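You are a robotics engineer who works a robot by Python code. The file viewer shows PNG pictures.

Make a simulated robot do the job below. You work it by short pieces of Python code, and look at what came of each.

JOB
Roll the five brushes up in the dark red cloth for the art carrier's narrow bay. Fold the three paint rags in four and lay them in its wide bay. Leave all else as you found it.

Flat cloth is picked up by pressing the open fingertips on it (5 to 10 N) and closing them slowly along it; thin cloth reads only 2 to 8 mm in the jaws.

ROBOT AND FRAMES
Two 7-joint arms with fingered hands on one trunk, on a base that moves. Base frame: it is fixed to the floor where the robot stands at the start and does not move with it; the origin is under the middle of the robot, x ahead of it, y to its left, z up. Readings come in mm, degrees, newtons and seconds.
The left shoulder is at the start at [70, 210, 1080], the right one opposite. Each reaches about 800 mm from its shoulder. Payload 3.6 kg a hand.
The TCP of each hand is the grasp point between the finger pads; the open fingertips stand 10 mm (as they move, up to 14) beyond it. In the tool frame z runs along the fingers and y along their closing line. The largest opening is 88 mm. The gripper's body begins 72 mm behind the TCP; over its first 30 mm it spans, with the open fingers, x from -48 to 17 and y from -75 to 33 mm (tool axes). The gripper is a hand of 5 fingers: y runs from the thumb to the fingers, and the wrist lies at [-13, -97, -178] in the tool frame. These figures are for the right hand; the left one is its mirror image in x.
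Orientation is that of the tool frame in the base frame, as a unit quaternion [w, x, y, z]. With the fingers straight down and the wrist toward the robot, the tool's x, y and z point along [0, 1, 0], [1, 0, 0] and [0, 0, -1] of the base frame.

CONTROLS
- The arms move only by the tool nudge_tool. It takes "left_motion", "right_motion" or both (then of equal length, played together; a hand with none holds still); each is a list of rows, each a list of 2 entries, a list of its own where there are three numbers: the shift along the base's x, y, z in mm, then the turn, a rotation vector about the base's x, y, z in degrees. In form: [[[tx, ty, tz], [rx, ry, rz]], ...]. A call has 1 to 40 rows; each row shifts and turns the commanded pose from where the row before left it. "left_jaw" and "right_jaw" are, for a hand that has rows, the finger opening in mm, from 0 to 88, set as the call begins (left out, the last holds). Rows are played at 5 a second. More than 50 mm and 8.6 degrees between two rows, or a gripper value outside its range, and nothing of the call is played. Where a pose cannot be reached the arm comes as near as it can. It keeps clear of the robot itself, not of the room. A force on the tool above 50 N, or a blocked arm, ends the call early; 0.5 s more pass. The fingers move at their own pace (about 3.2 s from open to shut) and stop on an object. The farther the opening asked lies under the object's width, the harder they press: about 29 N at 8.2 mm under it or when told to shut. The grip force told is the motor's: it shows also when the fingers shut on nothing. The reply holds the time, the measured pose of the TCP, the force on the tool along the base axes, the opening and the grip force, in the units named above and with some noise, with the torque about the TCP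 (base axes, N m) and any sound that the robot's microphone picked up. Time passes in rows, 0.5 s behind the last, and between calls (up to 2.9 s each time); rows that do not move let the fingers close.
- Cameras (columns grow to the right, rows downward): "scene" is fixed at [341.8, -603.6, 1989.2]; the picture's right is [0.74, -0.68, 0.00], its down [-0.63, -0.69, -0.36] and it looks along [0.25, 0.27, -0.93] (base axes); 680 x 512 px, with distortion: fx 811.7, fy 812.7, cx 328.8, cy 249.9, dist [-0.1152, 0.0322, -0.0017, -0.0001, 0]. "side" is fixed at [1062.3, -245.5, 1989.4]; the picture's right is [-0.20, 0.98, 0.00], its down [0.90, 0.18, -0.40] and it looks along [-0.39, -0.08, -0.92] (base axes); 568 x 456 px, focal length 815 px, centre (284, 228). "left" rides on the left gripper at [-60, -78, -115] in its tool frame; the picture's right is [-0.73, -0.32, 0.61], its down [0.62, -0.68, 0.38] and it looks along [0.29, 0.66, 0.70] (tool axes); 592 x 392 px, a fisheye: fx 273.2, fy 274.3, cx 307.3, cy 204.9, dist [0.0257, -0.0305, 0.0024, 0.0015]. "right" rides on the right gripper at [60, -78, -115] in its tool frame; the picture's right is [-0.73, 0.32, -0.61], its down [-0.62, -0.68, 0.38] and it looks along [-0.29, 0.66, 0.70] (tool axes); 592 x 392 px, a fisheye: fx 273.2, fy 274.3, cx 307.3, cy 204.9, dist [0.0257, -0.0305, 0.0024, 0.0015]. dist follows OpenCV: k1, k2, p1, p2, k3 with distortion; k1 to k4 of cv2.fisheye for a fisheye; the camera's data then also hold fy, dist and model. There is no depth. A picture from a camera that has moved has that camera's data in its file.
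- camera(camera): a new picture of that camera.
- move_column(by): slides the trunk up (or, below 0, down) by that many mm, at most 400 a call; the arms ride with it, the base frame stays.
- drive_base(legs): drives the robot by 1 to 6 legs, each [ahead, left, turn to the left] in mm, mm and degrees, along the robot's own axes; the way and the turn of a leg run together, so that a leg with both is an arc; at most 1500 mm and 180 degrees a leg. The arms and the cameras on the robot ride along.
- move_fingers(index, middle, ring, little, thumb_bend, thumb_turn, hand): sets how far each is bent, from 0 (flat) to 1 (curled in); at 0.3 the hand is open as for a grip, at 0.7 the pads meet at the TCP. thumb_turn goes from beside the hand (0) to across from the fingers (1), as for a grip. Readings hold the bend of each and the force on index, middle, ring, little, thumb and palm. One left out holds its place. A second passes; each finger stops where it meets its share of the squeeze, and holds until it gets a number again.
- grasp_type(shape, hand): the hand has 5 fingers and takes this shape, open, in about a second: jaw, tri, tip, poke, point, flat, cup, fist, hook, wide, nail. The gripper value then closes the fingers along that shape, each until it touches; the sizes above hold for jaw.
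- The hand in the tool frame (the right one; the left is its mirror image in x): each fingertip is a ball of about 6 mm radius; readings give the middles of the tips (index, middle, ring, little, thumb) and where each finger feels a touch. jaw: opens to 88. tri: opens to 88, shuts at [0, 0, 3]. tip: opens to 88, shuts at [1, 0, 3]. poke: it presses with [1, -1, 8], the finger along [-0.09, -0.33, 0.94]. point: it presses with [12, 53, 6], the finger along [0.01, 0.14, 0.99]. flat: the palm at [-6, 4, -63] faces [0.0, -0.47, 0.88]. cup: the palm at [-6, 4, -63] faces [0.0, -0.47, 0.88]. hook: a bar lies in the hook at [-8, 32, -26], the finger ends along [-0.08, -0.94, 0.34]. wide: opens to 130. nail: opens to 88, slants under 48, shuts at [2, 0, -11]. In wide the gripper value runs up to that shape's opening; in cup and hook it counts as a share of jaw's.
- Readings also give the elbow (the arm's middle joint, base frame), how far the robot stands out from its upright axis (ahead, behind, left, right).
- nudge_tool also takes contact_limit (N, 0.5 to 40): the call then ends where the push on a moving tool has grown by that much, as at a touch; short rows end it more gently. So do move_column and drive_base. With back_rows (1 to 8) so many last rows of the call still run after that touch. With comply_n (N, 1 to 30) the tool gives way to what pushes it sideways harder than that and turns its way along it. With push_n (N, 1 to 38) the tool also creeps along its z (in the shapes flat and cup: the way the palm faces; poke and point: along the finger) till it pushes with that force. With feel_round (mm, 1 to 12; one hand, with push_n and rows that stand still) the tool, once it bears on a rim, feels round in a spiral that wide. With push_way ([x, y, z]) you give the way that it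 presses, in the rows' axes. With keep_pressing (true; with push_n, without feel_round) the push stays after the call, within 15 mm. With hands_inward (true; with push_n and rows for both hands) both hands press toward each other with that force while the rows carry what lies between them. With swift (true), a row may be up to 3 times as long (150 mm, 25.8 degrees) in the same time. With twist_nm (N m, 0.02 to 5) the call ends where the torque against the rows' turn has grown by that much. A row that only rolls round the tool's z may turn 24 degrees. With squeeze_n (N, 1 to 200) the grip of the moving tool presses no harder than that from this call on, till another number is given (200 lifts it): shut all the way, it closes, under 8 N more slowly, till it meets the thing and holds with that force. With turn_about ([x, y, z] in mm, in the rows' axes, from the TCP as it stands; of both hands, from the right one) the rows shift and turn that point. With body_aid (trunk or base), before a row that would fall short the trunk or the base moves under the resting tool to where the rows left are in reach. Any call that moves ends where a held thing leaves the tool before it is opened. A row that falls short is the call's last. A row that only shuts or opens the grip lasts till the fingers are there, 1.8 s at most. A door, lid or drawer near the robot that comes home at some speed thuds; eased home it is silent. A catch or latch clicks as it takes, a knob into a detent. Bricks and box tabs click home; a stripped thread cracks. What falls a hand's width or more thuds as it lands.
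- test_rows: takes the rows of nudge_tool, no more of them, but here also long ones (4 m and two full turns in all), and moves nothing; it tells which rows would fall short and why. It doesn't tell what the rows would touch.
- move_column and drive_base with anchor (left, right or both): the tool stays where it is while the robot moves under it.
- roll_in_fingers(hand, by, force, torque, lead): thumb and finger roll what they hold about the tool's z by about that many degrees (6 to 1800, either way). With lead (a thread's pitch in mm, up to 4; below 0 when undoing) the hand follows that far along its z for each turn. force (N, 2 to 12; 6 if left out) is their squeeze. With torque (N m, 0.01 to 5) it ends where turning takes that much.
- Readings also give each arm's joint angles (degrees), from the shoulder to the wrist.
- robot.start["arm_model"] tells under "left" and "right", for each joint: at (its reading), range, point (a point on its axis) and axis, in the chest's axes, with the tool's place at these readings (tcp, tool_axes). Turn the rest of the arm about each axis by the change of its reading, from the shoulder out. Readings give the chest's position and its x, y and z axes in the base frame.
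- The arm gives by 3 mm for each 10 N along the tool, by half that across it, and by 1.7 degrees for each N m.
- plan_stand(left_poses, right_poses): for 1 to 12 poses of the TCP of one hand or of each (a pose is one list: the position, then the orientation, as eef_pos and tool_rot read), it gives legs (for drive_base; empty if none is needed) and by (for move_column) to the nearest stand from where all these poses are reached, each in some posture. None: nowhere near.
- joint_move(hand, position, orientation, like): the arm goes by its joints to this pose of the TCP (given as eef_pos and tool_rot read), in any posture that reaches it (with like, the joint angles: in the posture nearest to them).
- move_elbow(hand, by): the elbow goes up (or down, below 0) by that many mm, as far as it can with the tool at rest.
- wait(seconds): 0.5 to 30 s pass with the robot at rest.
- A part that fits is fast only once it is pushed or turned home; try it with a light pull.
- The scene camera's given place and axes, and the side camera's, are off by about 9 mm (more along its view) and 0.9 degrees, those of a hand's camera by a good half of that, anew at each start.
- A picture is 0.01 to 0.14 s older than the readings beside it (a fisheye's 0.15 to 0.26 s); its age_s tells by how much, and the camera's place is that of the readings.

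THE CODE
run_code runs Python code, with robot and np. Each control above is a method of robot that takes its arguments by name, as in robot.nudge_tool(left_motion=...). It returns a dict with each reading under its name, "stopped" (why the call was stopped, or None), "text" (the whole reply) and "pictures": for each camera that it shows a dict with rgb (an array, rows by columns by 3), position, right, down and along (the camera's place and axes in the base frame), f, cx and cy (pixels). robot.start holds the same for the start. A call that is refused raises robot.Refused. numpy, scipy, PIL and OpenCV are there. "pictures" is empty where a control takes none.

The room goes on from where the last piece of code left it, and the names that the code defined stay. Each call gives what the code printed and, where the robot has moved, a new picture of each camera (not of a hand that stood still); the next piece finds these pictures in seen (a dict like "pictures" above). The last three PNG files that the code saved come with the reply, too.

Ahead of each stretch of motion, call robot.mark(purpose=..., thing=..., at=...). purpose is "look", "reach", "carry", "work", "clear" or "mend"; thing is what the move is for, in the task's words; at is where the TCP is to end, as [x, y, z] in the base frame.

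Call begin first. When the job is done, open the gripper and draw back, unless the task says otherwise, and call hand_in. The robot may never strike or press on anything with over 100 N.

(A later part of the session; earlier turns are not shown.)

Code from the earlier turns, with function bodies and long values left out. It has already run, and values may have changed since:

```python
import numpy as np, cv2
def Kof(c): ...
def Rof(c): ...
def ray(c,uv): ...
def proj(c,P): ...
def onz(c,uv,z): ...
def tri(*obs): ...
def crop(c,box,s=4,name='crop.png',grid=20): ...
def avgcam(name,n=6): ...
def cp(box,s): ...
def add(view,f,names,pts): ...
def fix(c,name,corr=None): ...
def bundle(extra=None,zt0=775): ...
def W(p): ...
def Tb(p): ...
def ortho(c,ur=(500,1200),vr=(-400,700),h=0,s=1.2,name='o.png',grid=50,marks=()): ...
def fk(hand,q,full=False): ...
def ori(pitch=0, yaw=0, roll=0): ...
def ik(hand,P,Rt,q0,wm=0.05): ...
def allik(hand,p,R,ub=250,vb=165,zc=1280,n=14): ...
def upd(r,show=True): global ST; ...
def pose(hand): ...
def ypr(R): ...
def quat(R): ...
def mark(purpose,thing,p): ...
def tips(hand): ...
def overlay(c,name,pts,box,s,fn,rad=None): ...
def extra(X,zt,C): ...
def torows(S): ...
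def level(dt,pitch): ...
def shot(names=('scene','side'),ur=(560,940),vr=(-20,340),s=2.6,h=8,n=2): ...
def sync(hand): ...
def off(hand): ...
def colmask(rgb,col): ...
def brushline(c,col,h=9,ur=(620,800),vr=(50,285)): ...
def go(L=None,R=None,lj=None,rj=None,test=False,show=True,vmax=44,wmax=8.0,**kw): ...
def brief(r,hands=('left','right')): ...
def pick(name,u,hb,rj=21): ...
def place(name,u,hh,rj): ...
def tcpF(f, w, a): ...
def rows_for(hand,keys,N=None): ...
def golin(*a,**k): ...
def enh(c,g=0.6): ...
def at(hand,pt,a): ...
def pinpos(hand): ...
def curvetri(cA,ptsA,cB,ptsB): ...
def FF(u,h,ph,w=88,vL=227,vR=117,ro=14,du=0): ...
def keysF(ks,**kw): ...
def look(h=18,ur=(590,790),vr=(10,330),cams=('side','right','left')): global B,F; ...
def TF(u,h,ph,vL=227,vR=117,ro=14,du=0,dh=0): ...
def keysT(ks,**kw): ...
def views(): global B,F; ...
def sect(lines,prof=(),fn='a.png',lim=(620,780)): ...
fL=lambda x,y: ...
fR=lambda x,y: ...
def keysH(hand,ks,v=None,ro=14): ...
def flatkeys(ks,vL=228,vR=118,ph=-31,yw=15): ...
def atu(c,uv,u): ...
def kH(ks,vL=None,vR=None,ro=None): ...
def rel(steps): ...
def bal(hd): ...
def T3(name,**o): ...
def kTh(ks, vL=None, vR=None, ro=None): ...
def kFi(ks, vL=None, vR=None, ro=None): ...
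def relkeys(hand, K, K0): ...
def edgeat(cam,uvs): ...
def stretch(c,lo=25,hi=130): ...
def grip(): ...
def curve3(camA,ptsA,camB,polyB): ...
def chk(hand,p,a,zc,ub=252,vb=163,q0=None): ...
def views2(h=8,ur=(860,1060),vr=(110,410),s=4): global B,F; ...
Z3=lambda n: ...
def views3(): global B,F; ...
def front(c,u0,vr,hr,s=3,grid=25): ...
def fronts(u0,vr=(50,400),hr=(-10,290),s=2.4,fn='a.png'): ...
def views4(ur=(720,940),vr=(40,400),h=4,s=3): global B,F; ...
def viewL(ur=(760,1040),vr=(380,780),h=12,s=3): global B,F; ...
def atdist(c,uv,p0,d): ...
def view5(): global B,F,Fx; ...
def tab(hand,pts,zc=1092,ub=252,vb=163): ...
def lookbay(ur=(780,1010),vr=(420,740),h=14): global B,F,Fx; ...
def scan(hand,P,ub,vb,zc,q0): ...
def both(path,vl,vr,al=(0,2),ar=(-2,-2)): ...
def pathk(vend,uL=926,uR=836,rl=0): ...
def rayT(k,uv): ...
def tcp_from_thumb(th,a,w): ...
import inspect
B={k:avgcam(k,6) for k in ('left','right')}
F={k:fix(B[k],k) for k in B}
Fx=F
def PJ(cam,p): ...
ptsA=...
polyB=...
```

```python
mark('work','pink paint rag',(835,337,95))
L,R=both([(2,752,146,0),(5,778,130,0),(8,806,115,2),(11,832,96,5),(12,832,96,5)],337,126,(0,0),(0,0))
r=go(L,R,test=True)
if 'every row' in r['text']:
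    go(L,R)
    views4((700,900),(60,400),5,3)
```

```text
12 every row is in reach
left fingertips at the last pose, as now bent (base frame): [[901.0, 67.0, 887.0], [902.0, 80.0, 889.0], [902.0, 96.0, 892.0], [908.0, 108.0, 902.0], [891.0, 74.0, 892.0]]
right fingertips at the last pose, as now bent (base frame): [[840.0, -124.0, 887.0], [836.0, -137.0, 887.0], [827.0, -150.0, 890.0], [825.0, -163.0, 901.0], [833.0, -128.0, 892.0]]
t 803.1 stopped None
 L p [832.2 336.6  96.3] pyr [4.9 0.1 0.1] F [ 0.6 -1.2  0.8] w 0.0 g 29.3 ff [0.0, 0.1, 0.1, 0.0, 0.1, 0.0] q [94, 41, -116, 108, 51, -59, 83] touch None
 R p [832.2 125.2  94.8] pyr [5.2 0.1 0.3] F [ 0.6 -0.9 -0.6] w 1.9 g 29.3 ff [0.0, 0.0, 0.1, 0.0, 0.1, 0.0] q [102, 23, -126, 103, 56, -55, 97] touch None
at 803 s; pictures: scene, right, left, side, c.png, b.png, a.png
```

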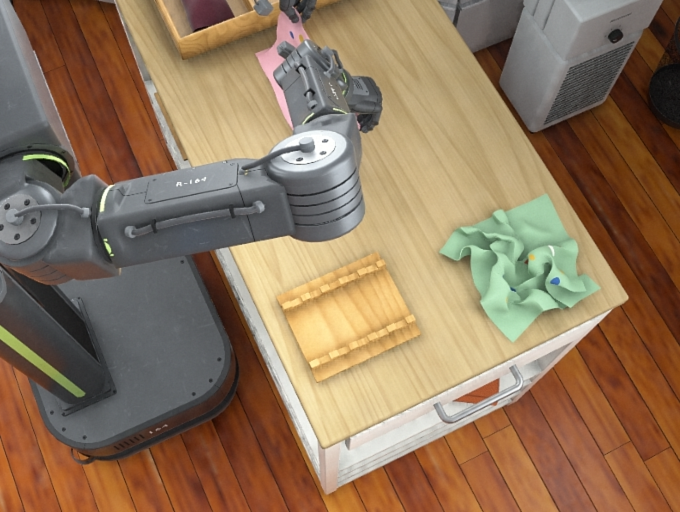

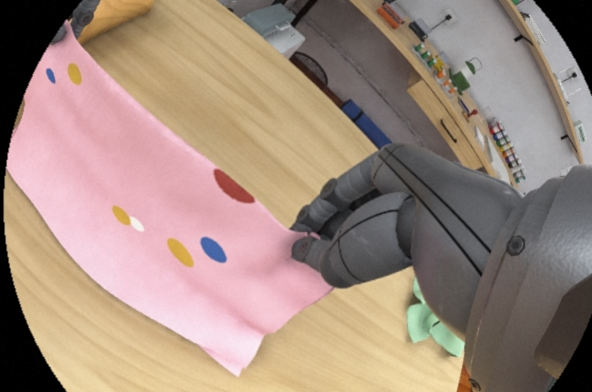

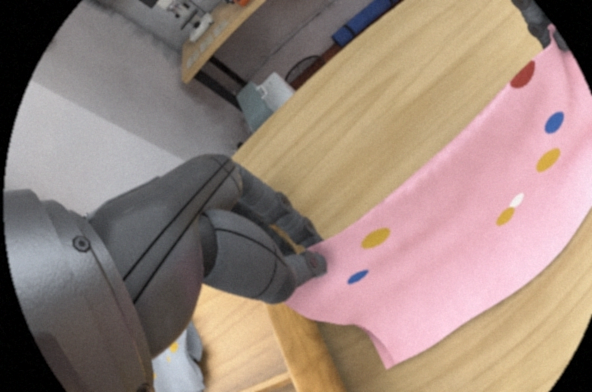

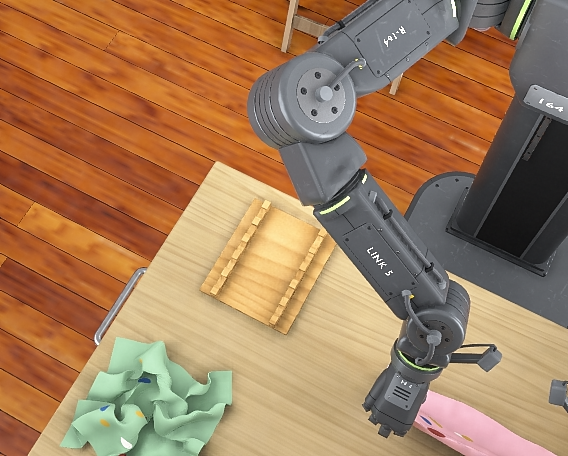

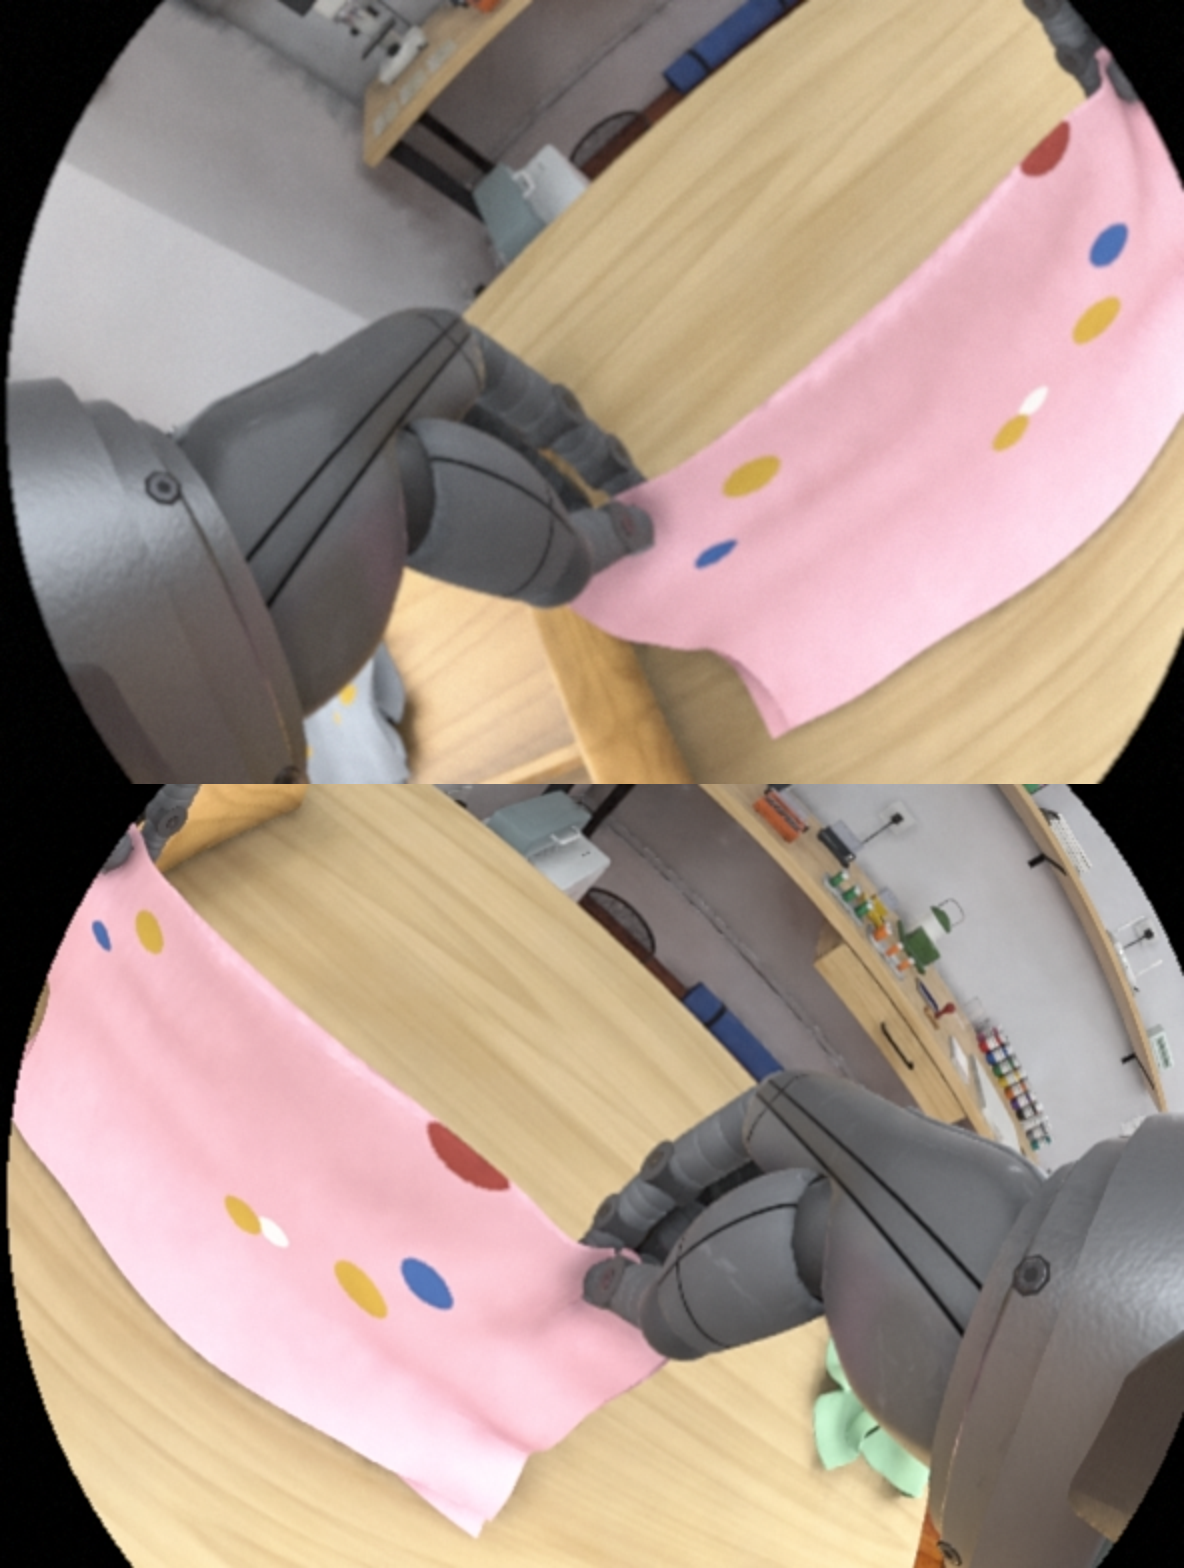

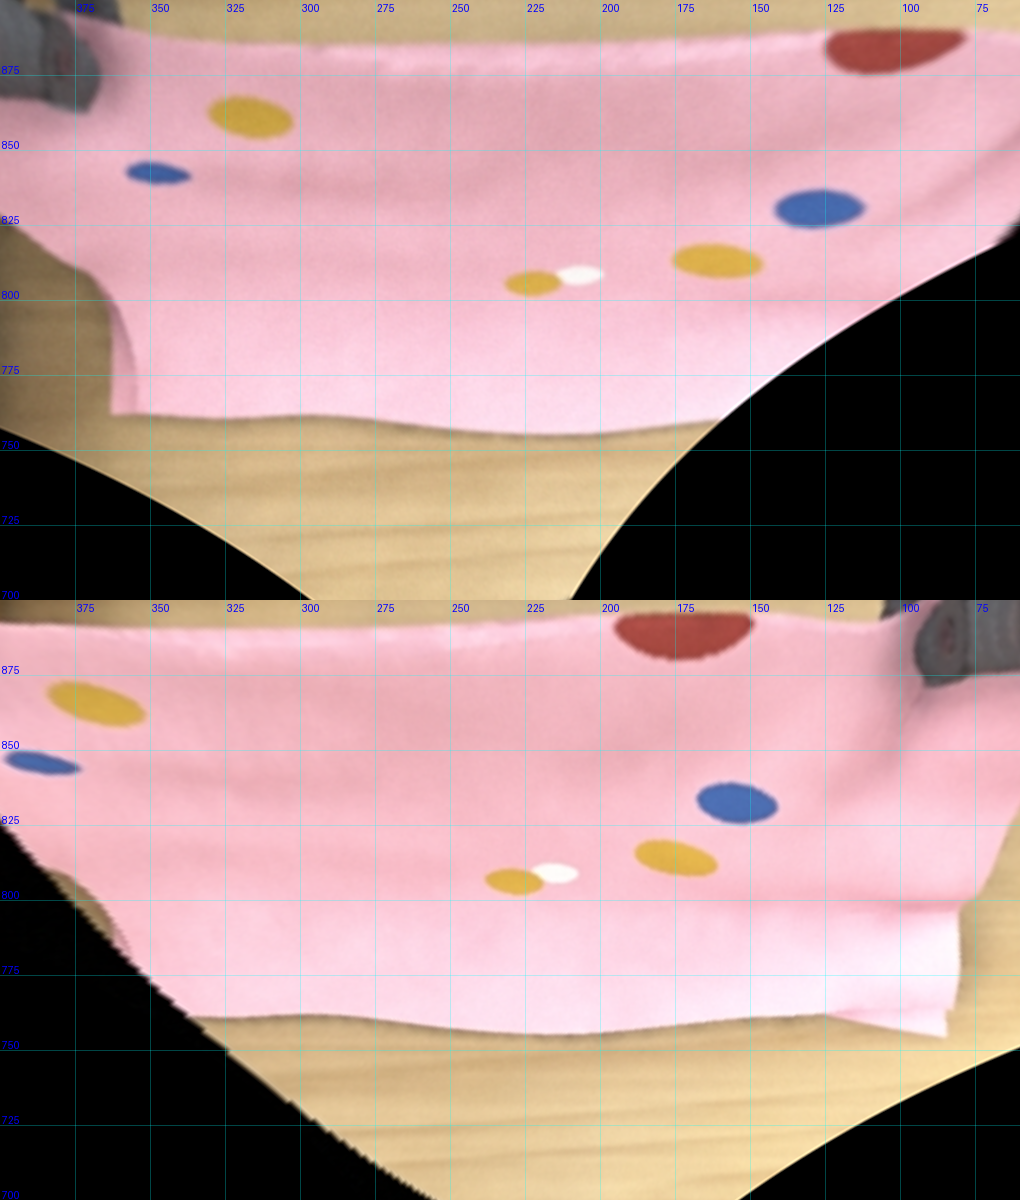

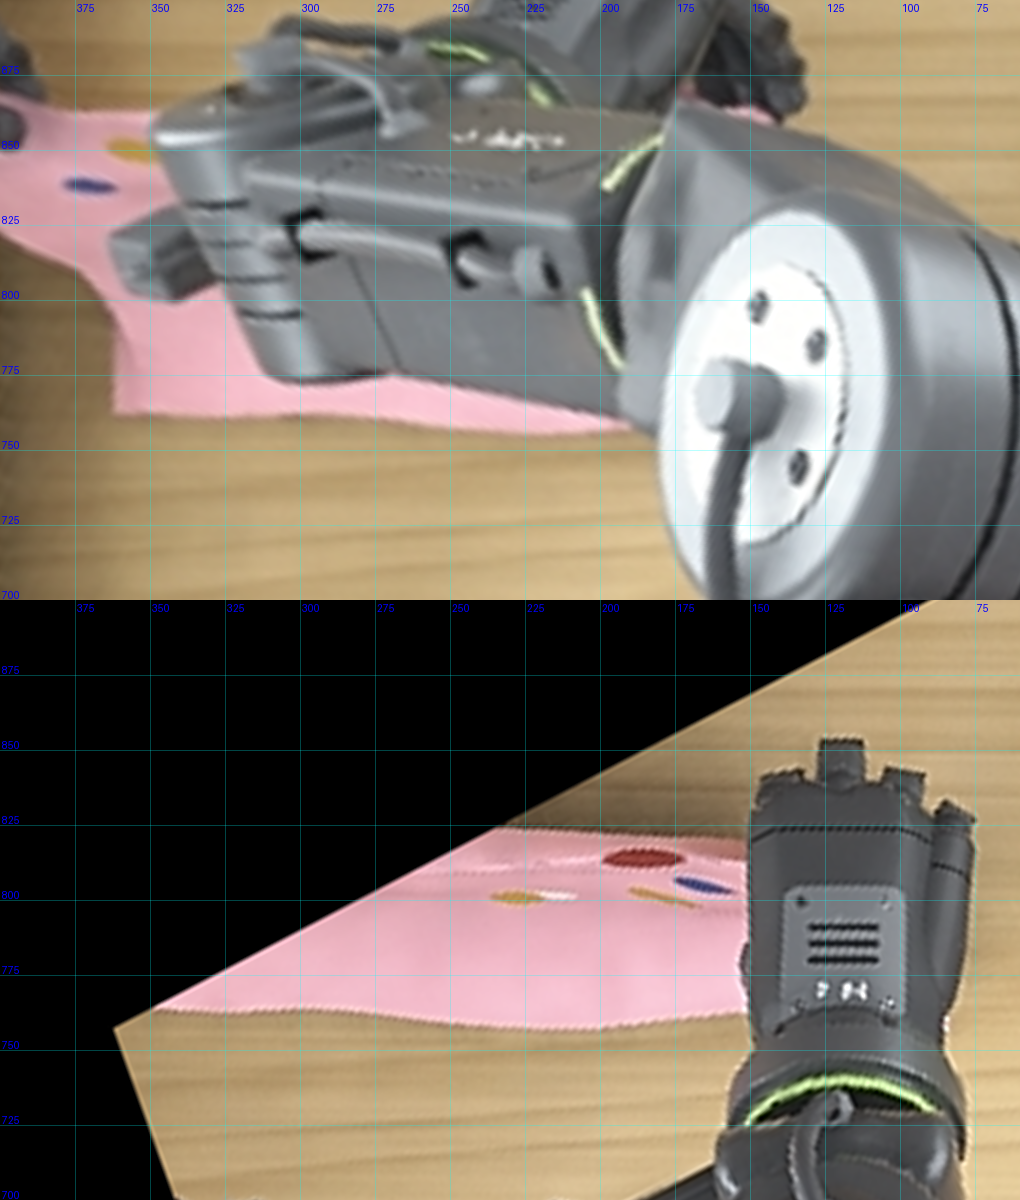

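```python
mark('work','pink paint rag',(886,337,38))
L,R=both([(3,852,78,8),(6,870,58,12),(9,885,39,15),(10,885,39,15)],337,126,(0,0),(0,0))
r=go(L,R,test=True)
if 'every row' in r['text']:
    go(L,R)
    views4((730,950),(60,400),5,3)
```

```text
10 every row is in reach
left fingertips at the last pose, as now bent (base frame): [[950.0, 52.0, 829.0], [952.0, 69.0, 831.0], [952.0, 81.0, 835.0], [958.0, 92.0, 845.0], [942.0, 58.0, 835.0]]
right fingertips at the last pose, as now bent (base frame): [[890.0, -140.0, 829.0], [886.0, -153.0, 829.0], [877.0, -166.0, 832.0], [877.0, -180.0, 843.0], [884.0, -144.0, 835.0]]
t 805.5 stopped None
 L p [885.4 336.5  39.3] pyr [14.9  0.1 -0. ] F [ 0.  -0.7  2. ] w 0.0 g 29.1 ff [0.0, 0.0, 0.1, 0.0, 0.0, 0.0] q [87, 30, -115, 80, 70, -51, 62] touch None
 R p [885.6 125.1  37.7] pyr [14.9  0.1  0.1] F [ 0.9  0.2 -0.4] w 1.9 g 29.0 ff [0.0, 0.0, 0.0, 0.0, 0.0, 0.0] q [90, 16, -121, 75, 75, -50, 70] touch None
at 806 s; pictures: scene, right, left, side, c.png, b.png, a.png
```

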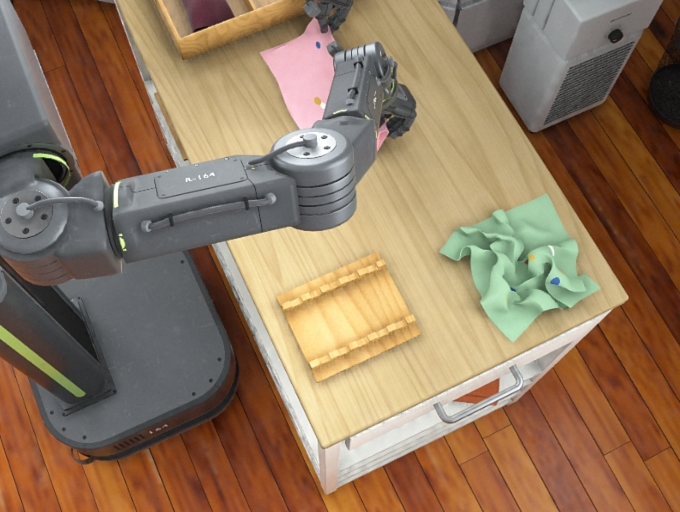

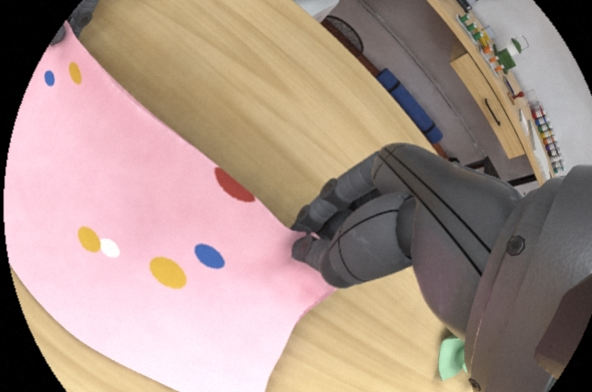

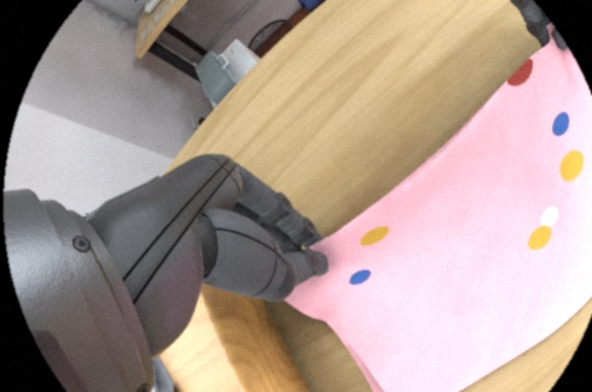

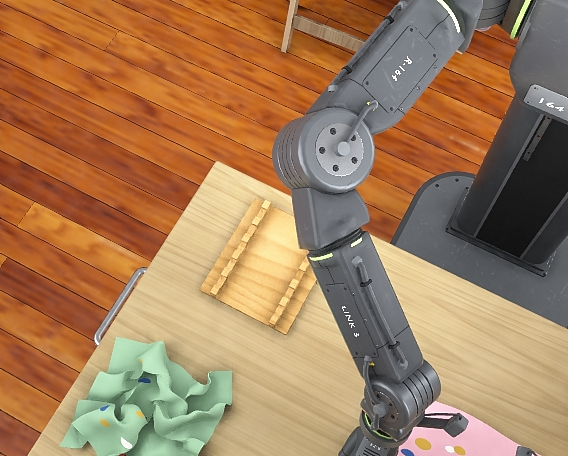

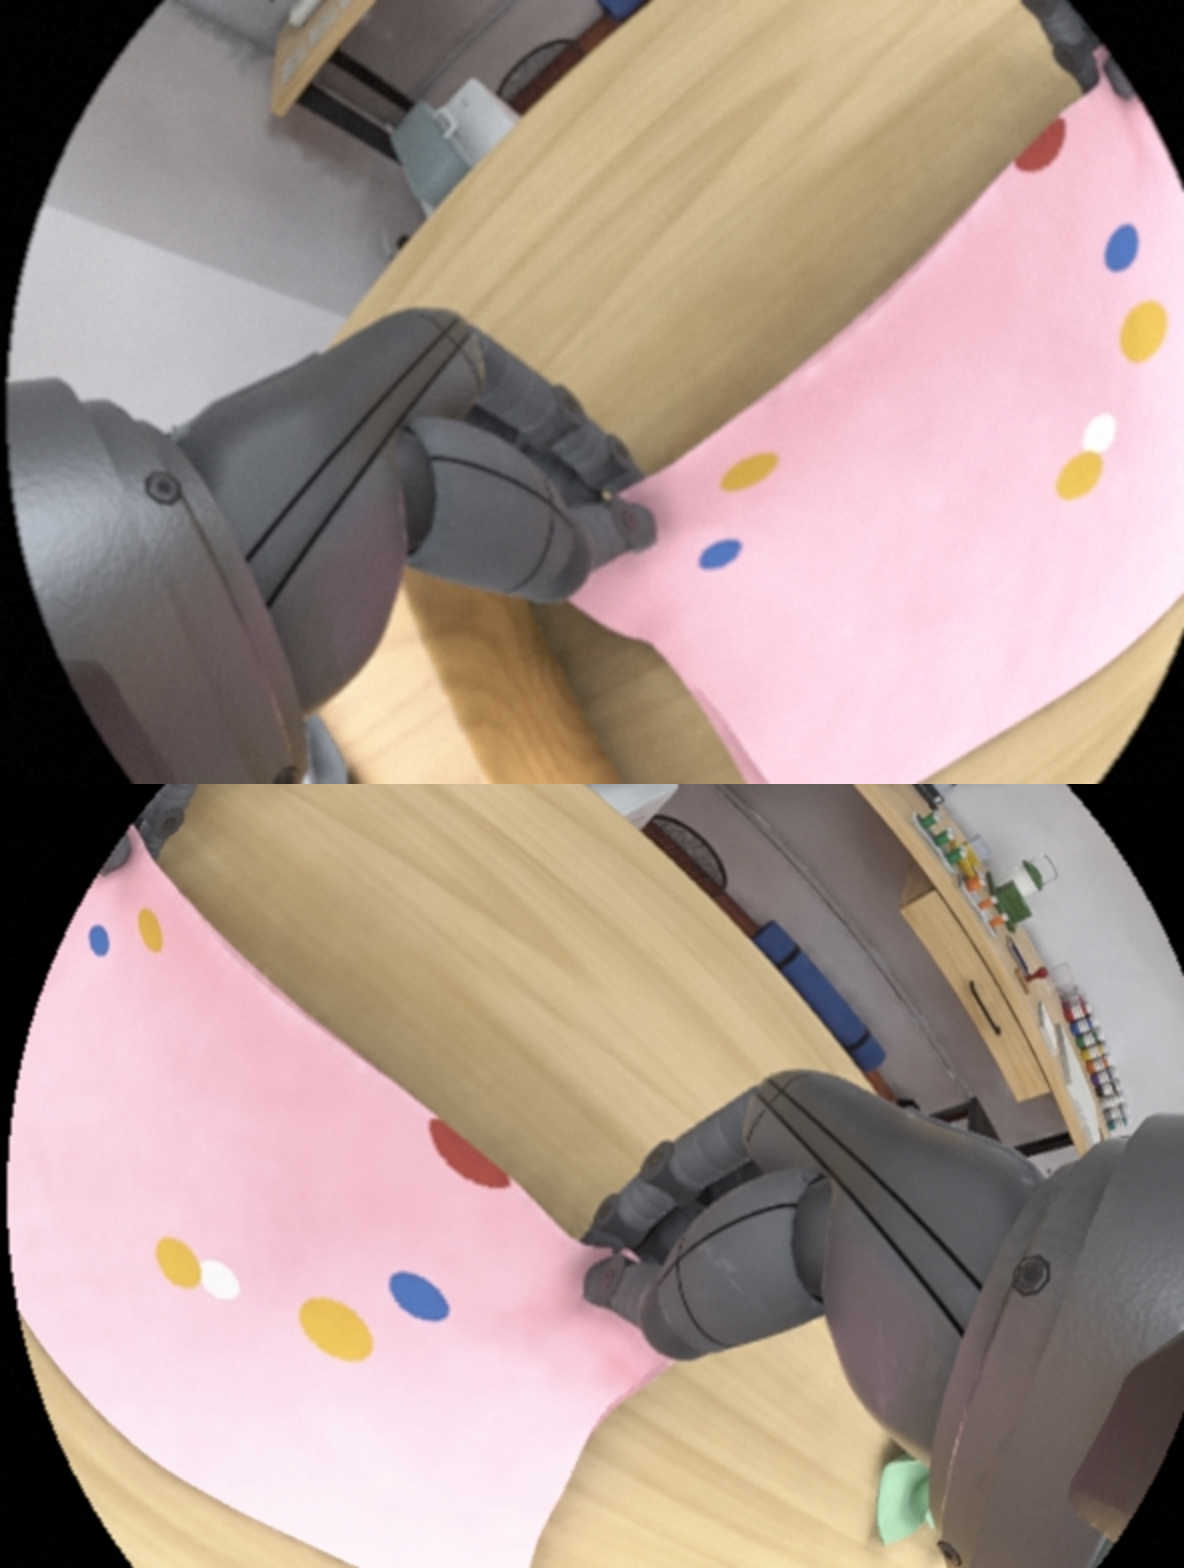

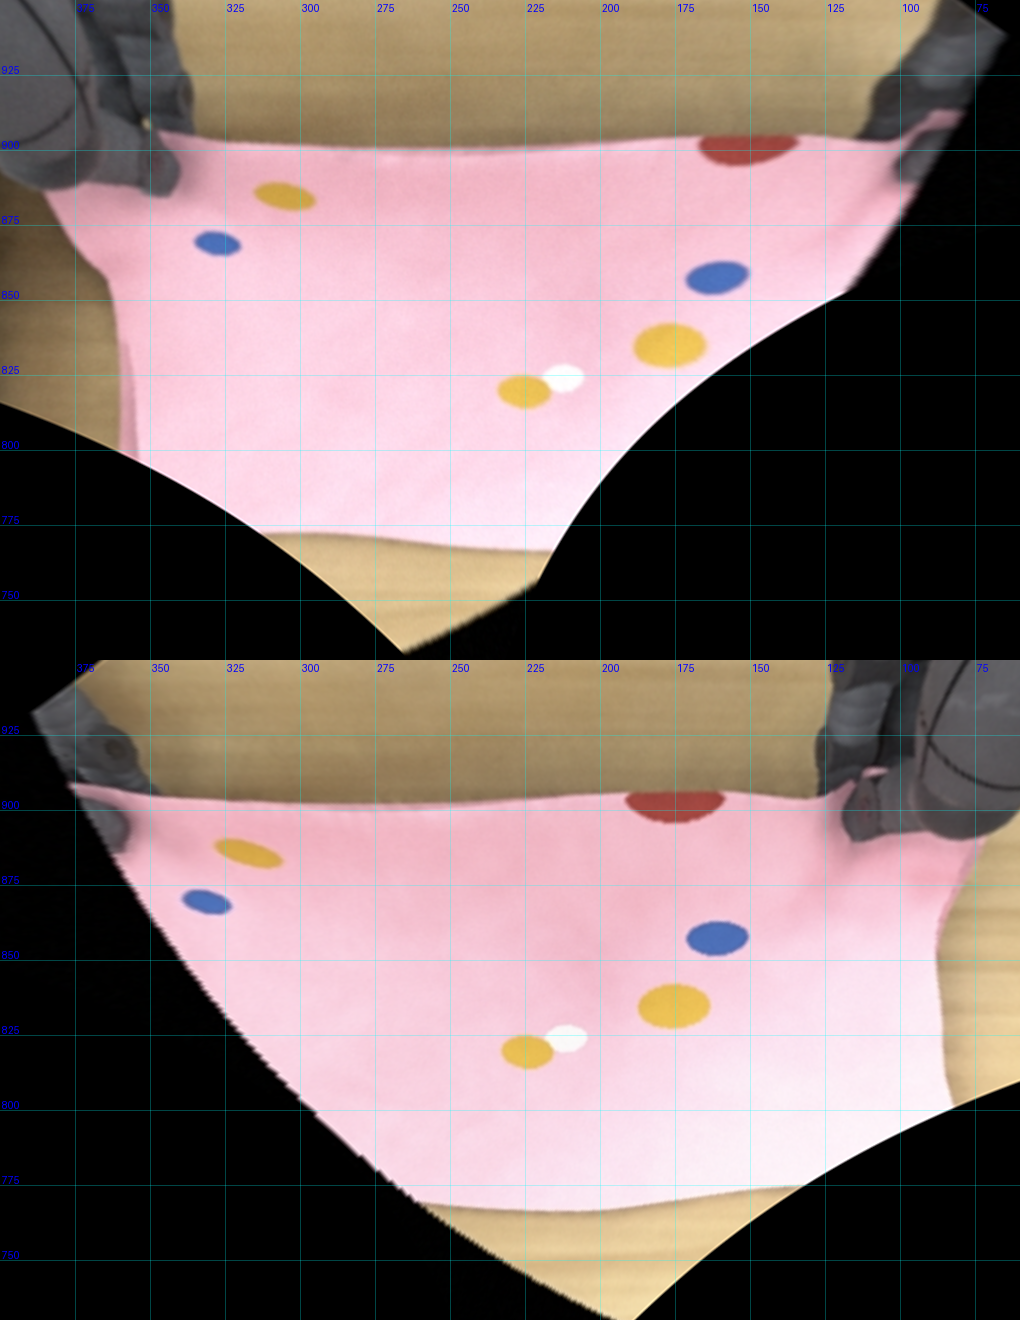

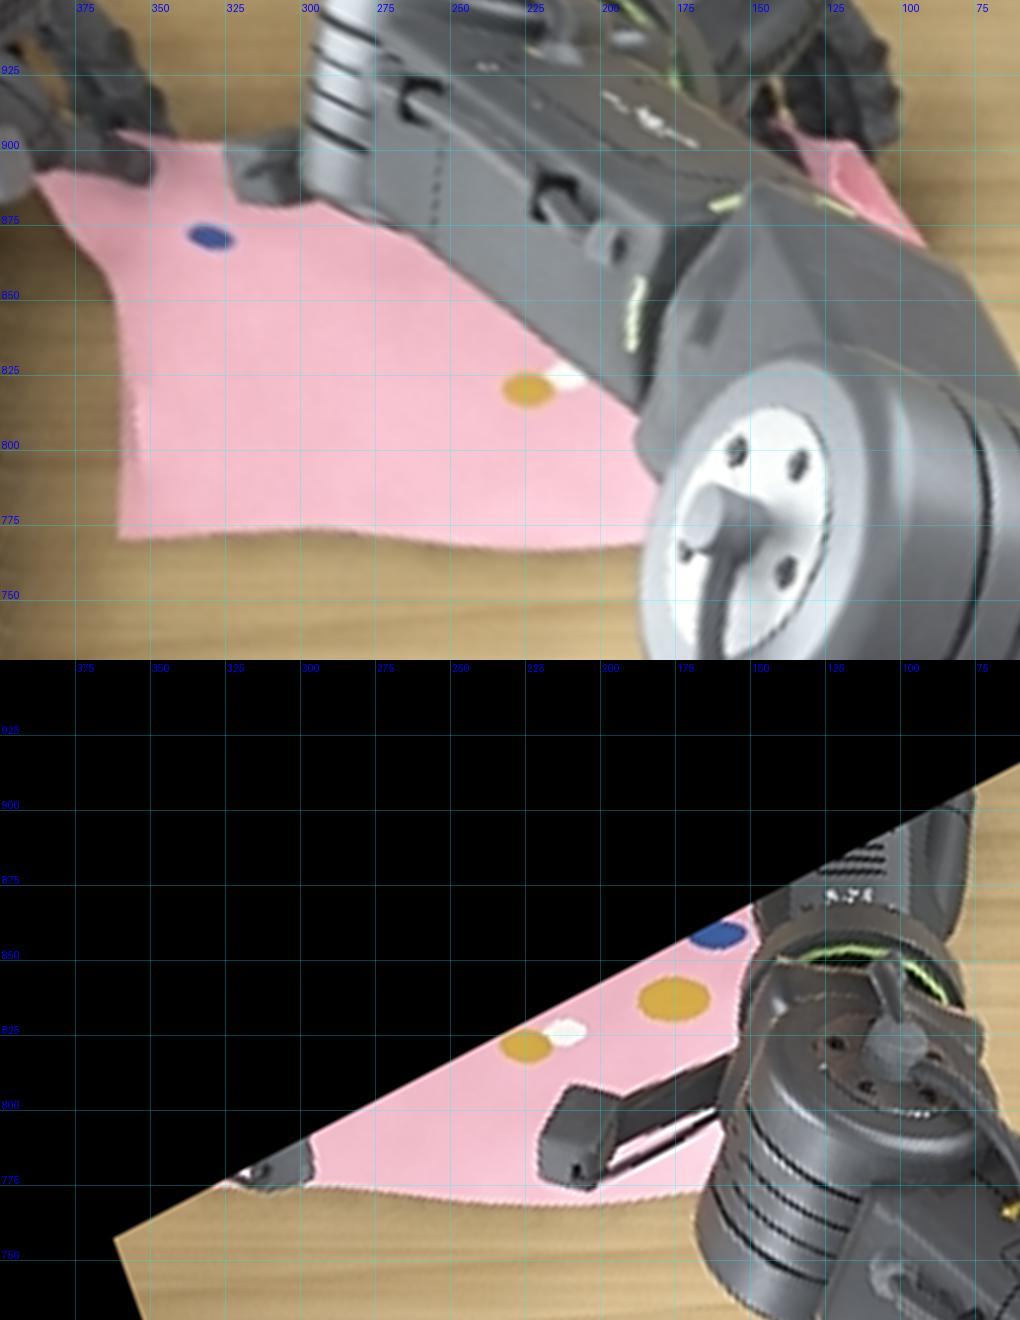

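```python
mark('clear','pink paint rag',(895,337,95))
L,R=both([(2,887,38,15),(5,897,38,15),(7,900,52,12),(10,895,92,4),(11,895,92,4)],337,126,(0,0),(0,0))
r=go(L,R,test=True)
if 'every row' in r['text']:
    go(L,R,lj=40,rj=40)
    views4((730,950),(60,400),5,3)
```

```text
11 every row is in reach
left fingertips at the last pose, as now bent (base frame): [[962.0, 48.0, 883.0], [961.0, 62.0, 885.0], [961.0, 79.0, 888.0], [966.0, 90.0, 898.0], [951.0, 54.0, 887.0]]
right fingertips at the last pose, as now bent (base frame): [[900.0, -143.0, 884.0], [896.0, -156.0, 884.0], [887.0, -169.0, 886.0], [885.0, -182.0, 897.0], [893.0, -147.0, 888.0]]
t 808.9 stopped None
 L p [895.5 336.6  92.3] pyr [4.1 0.2 0. ] F [ 0.6 -0.3  0.7] w 39.8 g 0.0 ff [0.0, 0.0, 0.0, 0.1, 0.0, 0.0] q [94, 35, -116, 92, 57, -52, 74] touch None
 R p [895.7 124.9  90.5] pyr [ 4.1  0.1 -0.2] F [ 0.9 -0.7 -1. ] w 40.6 g 0.1 ff [0.1, 0.1, 0.1, 0.0, 0.0, 0.1] q [98, 20, -123, 87, 62, -51, 85] touch None
at 809 s; pictures: scene, right, left, side, c.png, b.png, a.png
```

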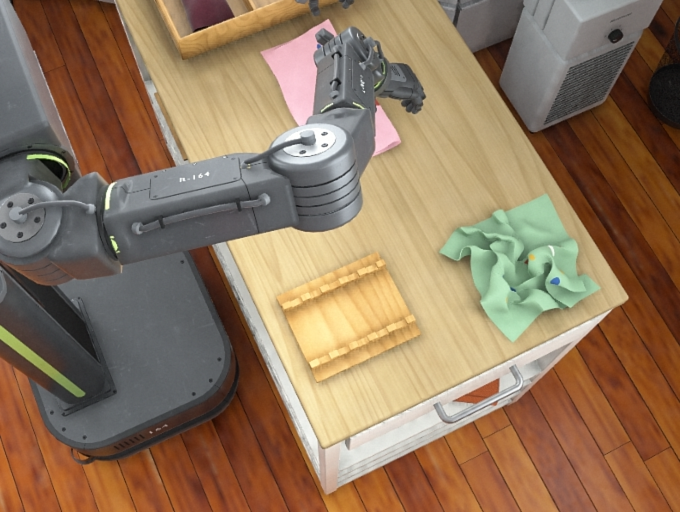

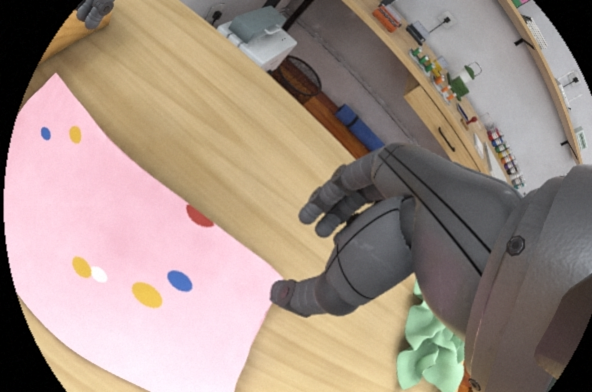

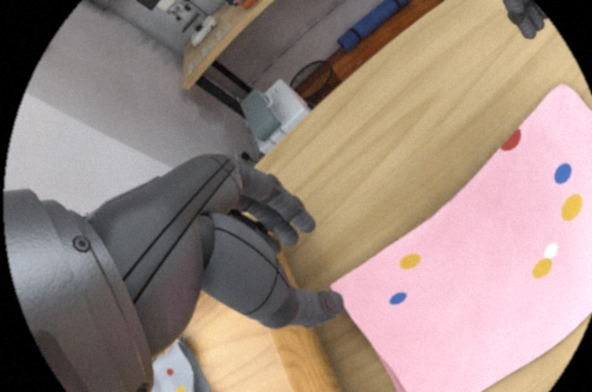

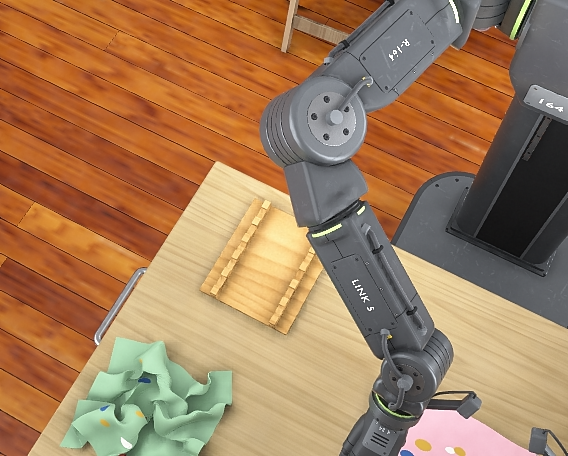

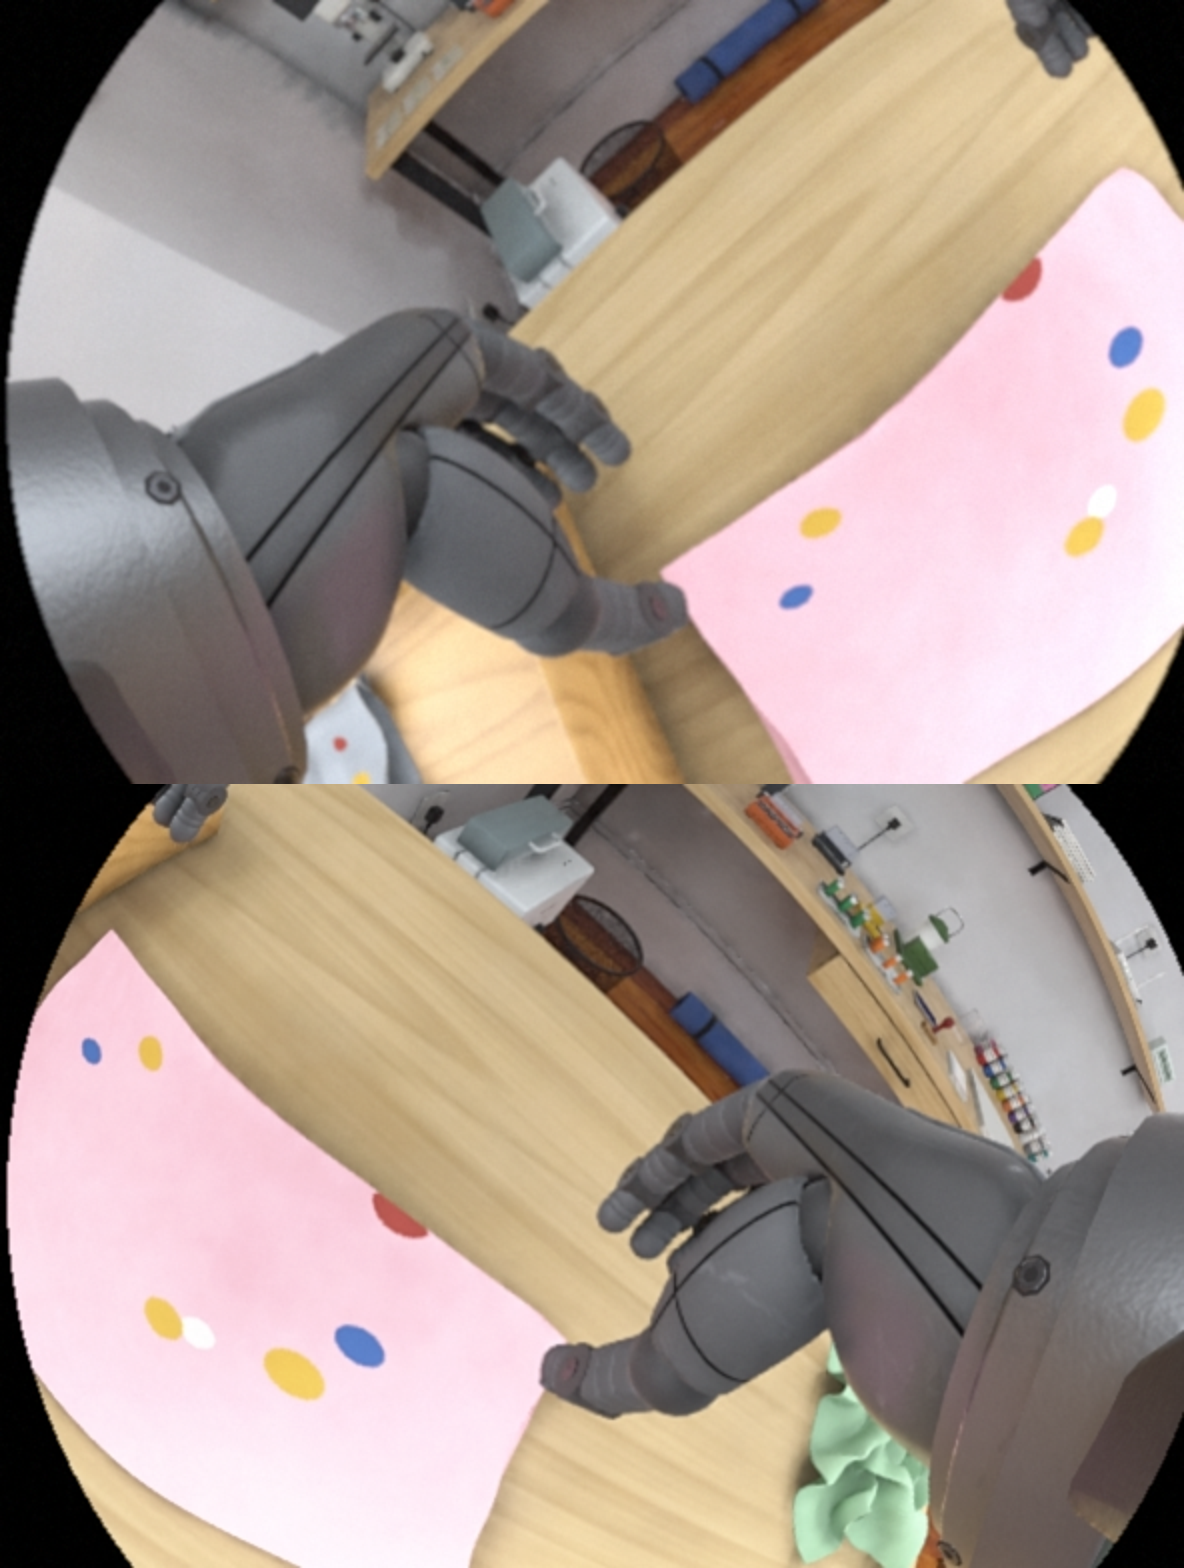

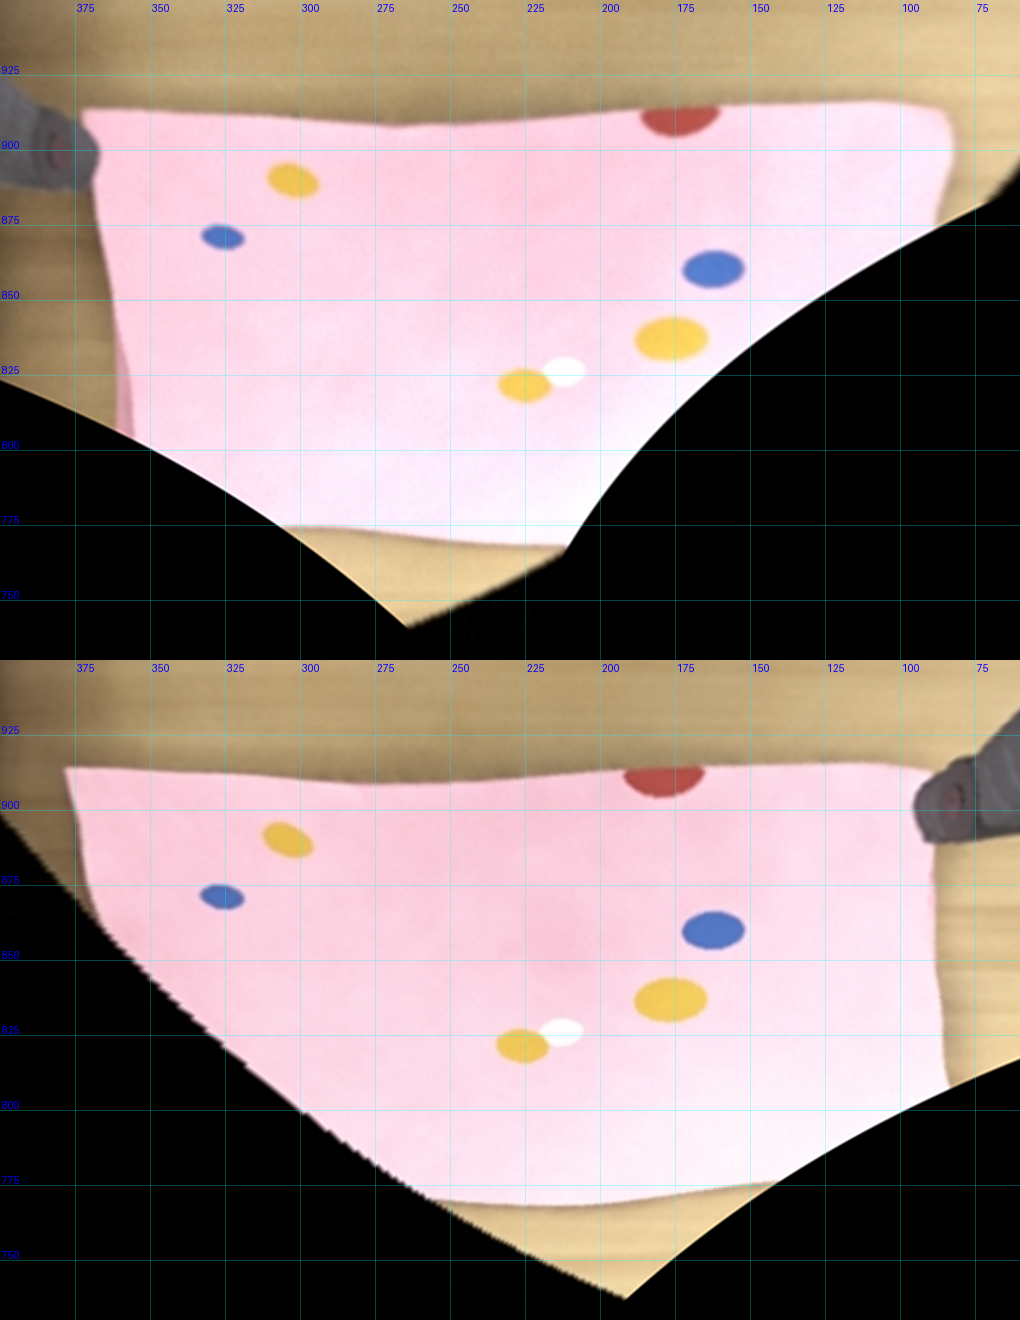

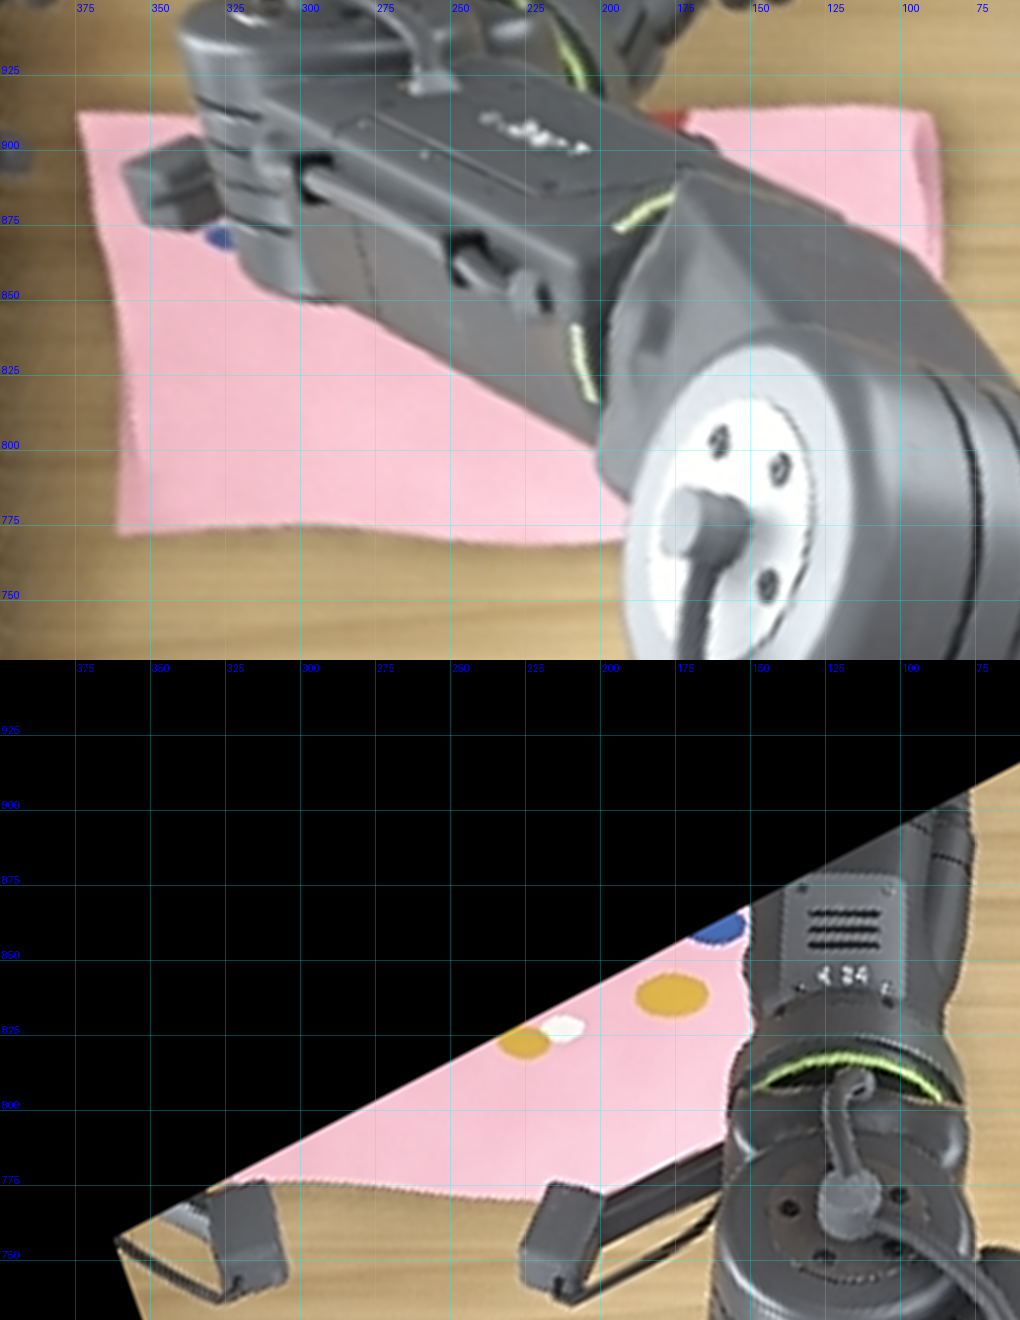

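```python
Fx=F
T3('FL',left=(331,285),right=(56,73))
T3('red',left=(511,139),right=(200,216))
T3('yel',left=(542,268),right=(81,267))
T3('yelL',left=(410,261),right=(75,134))
Lk=[(5,(897,305,85),(2,-36,0)),(10,(893,255,62),(0,-74,0)),(13,(891,226,40),(0,-90,0)),(15,(891,226,21),(0,-90,0))]
Rk=[(5,(830,130,100),(2,36,0)),(10,(790,175,100),(0,74,0)),(13,(785,205,95),(0,90,0)),(15,(785,210,92),(0,90,0))]
r=go(Lk,Rk,test=True)
Lk2=Lk+[(18,(891,226,62),(0,-90,0)),(22,(891,226,62),(0,-90,0)),(30,(926,240,166),(0,-90,8))]
Rk2=Rk+[(18,(795,223,60),(0,90,0)),(22,(798,223,19),(0,90,0)),(30,(835,240,166),(0,90,0))]
r=go(Lk2,Rk2,test=True)
```

```text
FL [905.8 365.8  18.7] [0.4, 0.4]
red [904.5 178.4  17.4] [0.2, 0.2]
yel [818.7 225.7   8.8] [0.1, 0.1]
yelL [885.9 301.7  11.2] [0.1, 0.1]
18 every row is in reach
left fingertips at the last pose, as now bent (base frame): [[906.0, -73.0, 814.0], [919.0, -77.0, 814.0], [932.0, -81.0, 817.0], [944.0, -87.0, 827.0], [926.0, -24.0, 814.0]]
right fingertips at the last pose, as now bent (base frame): [[815.0, -7.0, 884.0], [828.0, -11.0, 884.0], [842.0, -14.0, 887.0], [854.0, -17.0, 897.0], [804.0, -59.0, 885.0]]
36 every row is in reach
left fingertips at the last pose, as now bent (base frame): [[944.0, -70.0, 959.0], [957.0, -74.0, 960.0], [970.0, -78.0, 965.0], [980.0, -83.0, 977.0], [964.0, -21.0, 959.0]]
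right fingertips at the last pose, as now bent (base frame): [[871.0, 7.0, 958.0], [885.0, 3.0, 958.0], [898.0, -1.0, 961.0], [910.0, -3.0, 971.0], [860.0, -45.0, 959.0]]
at 809 s; pictures: scene, side
```

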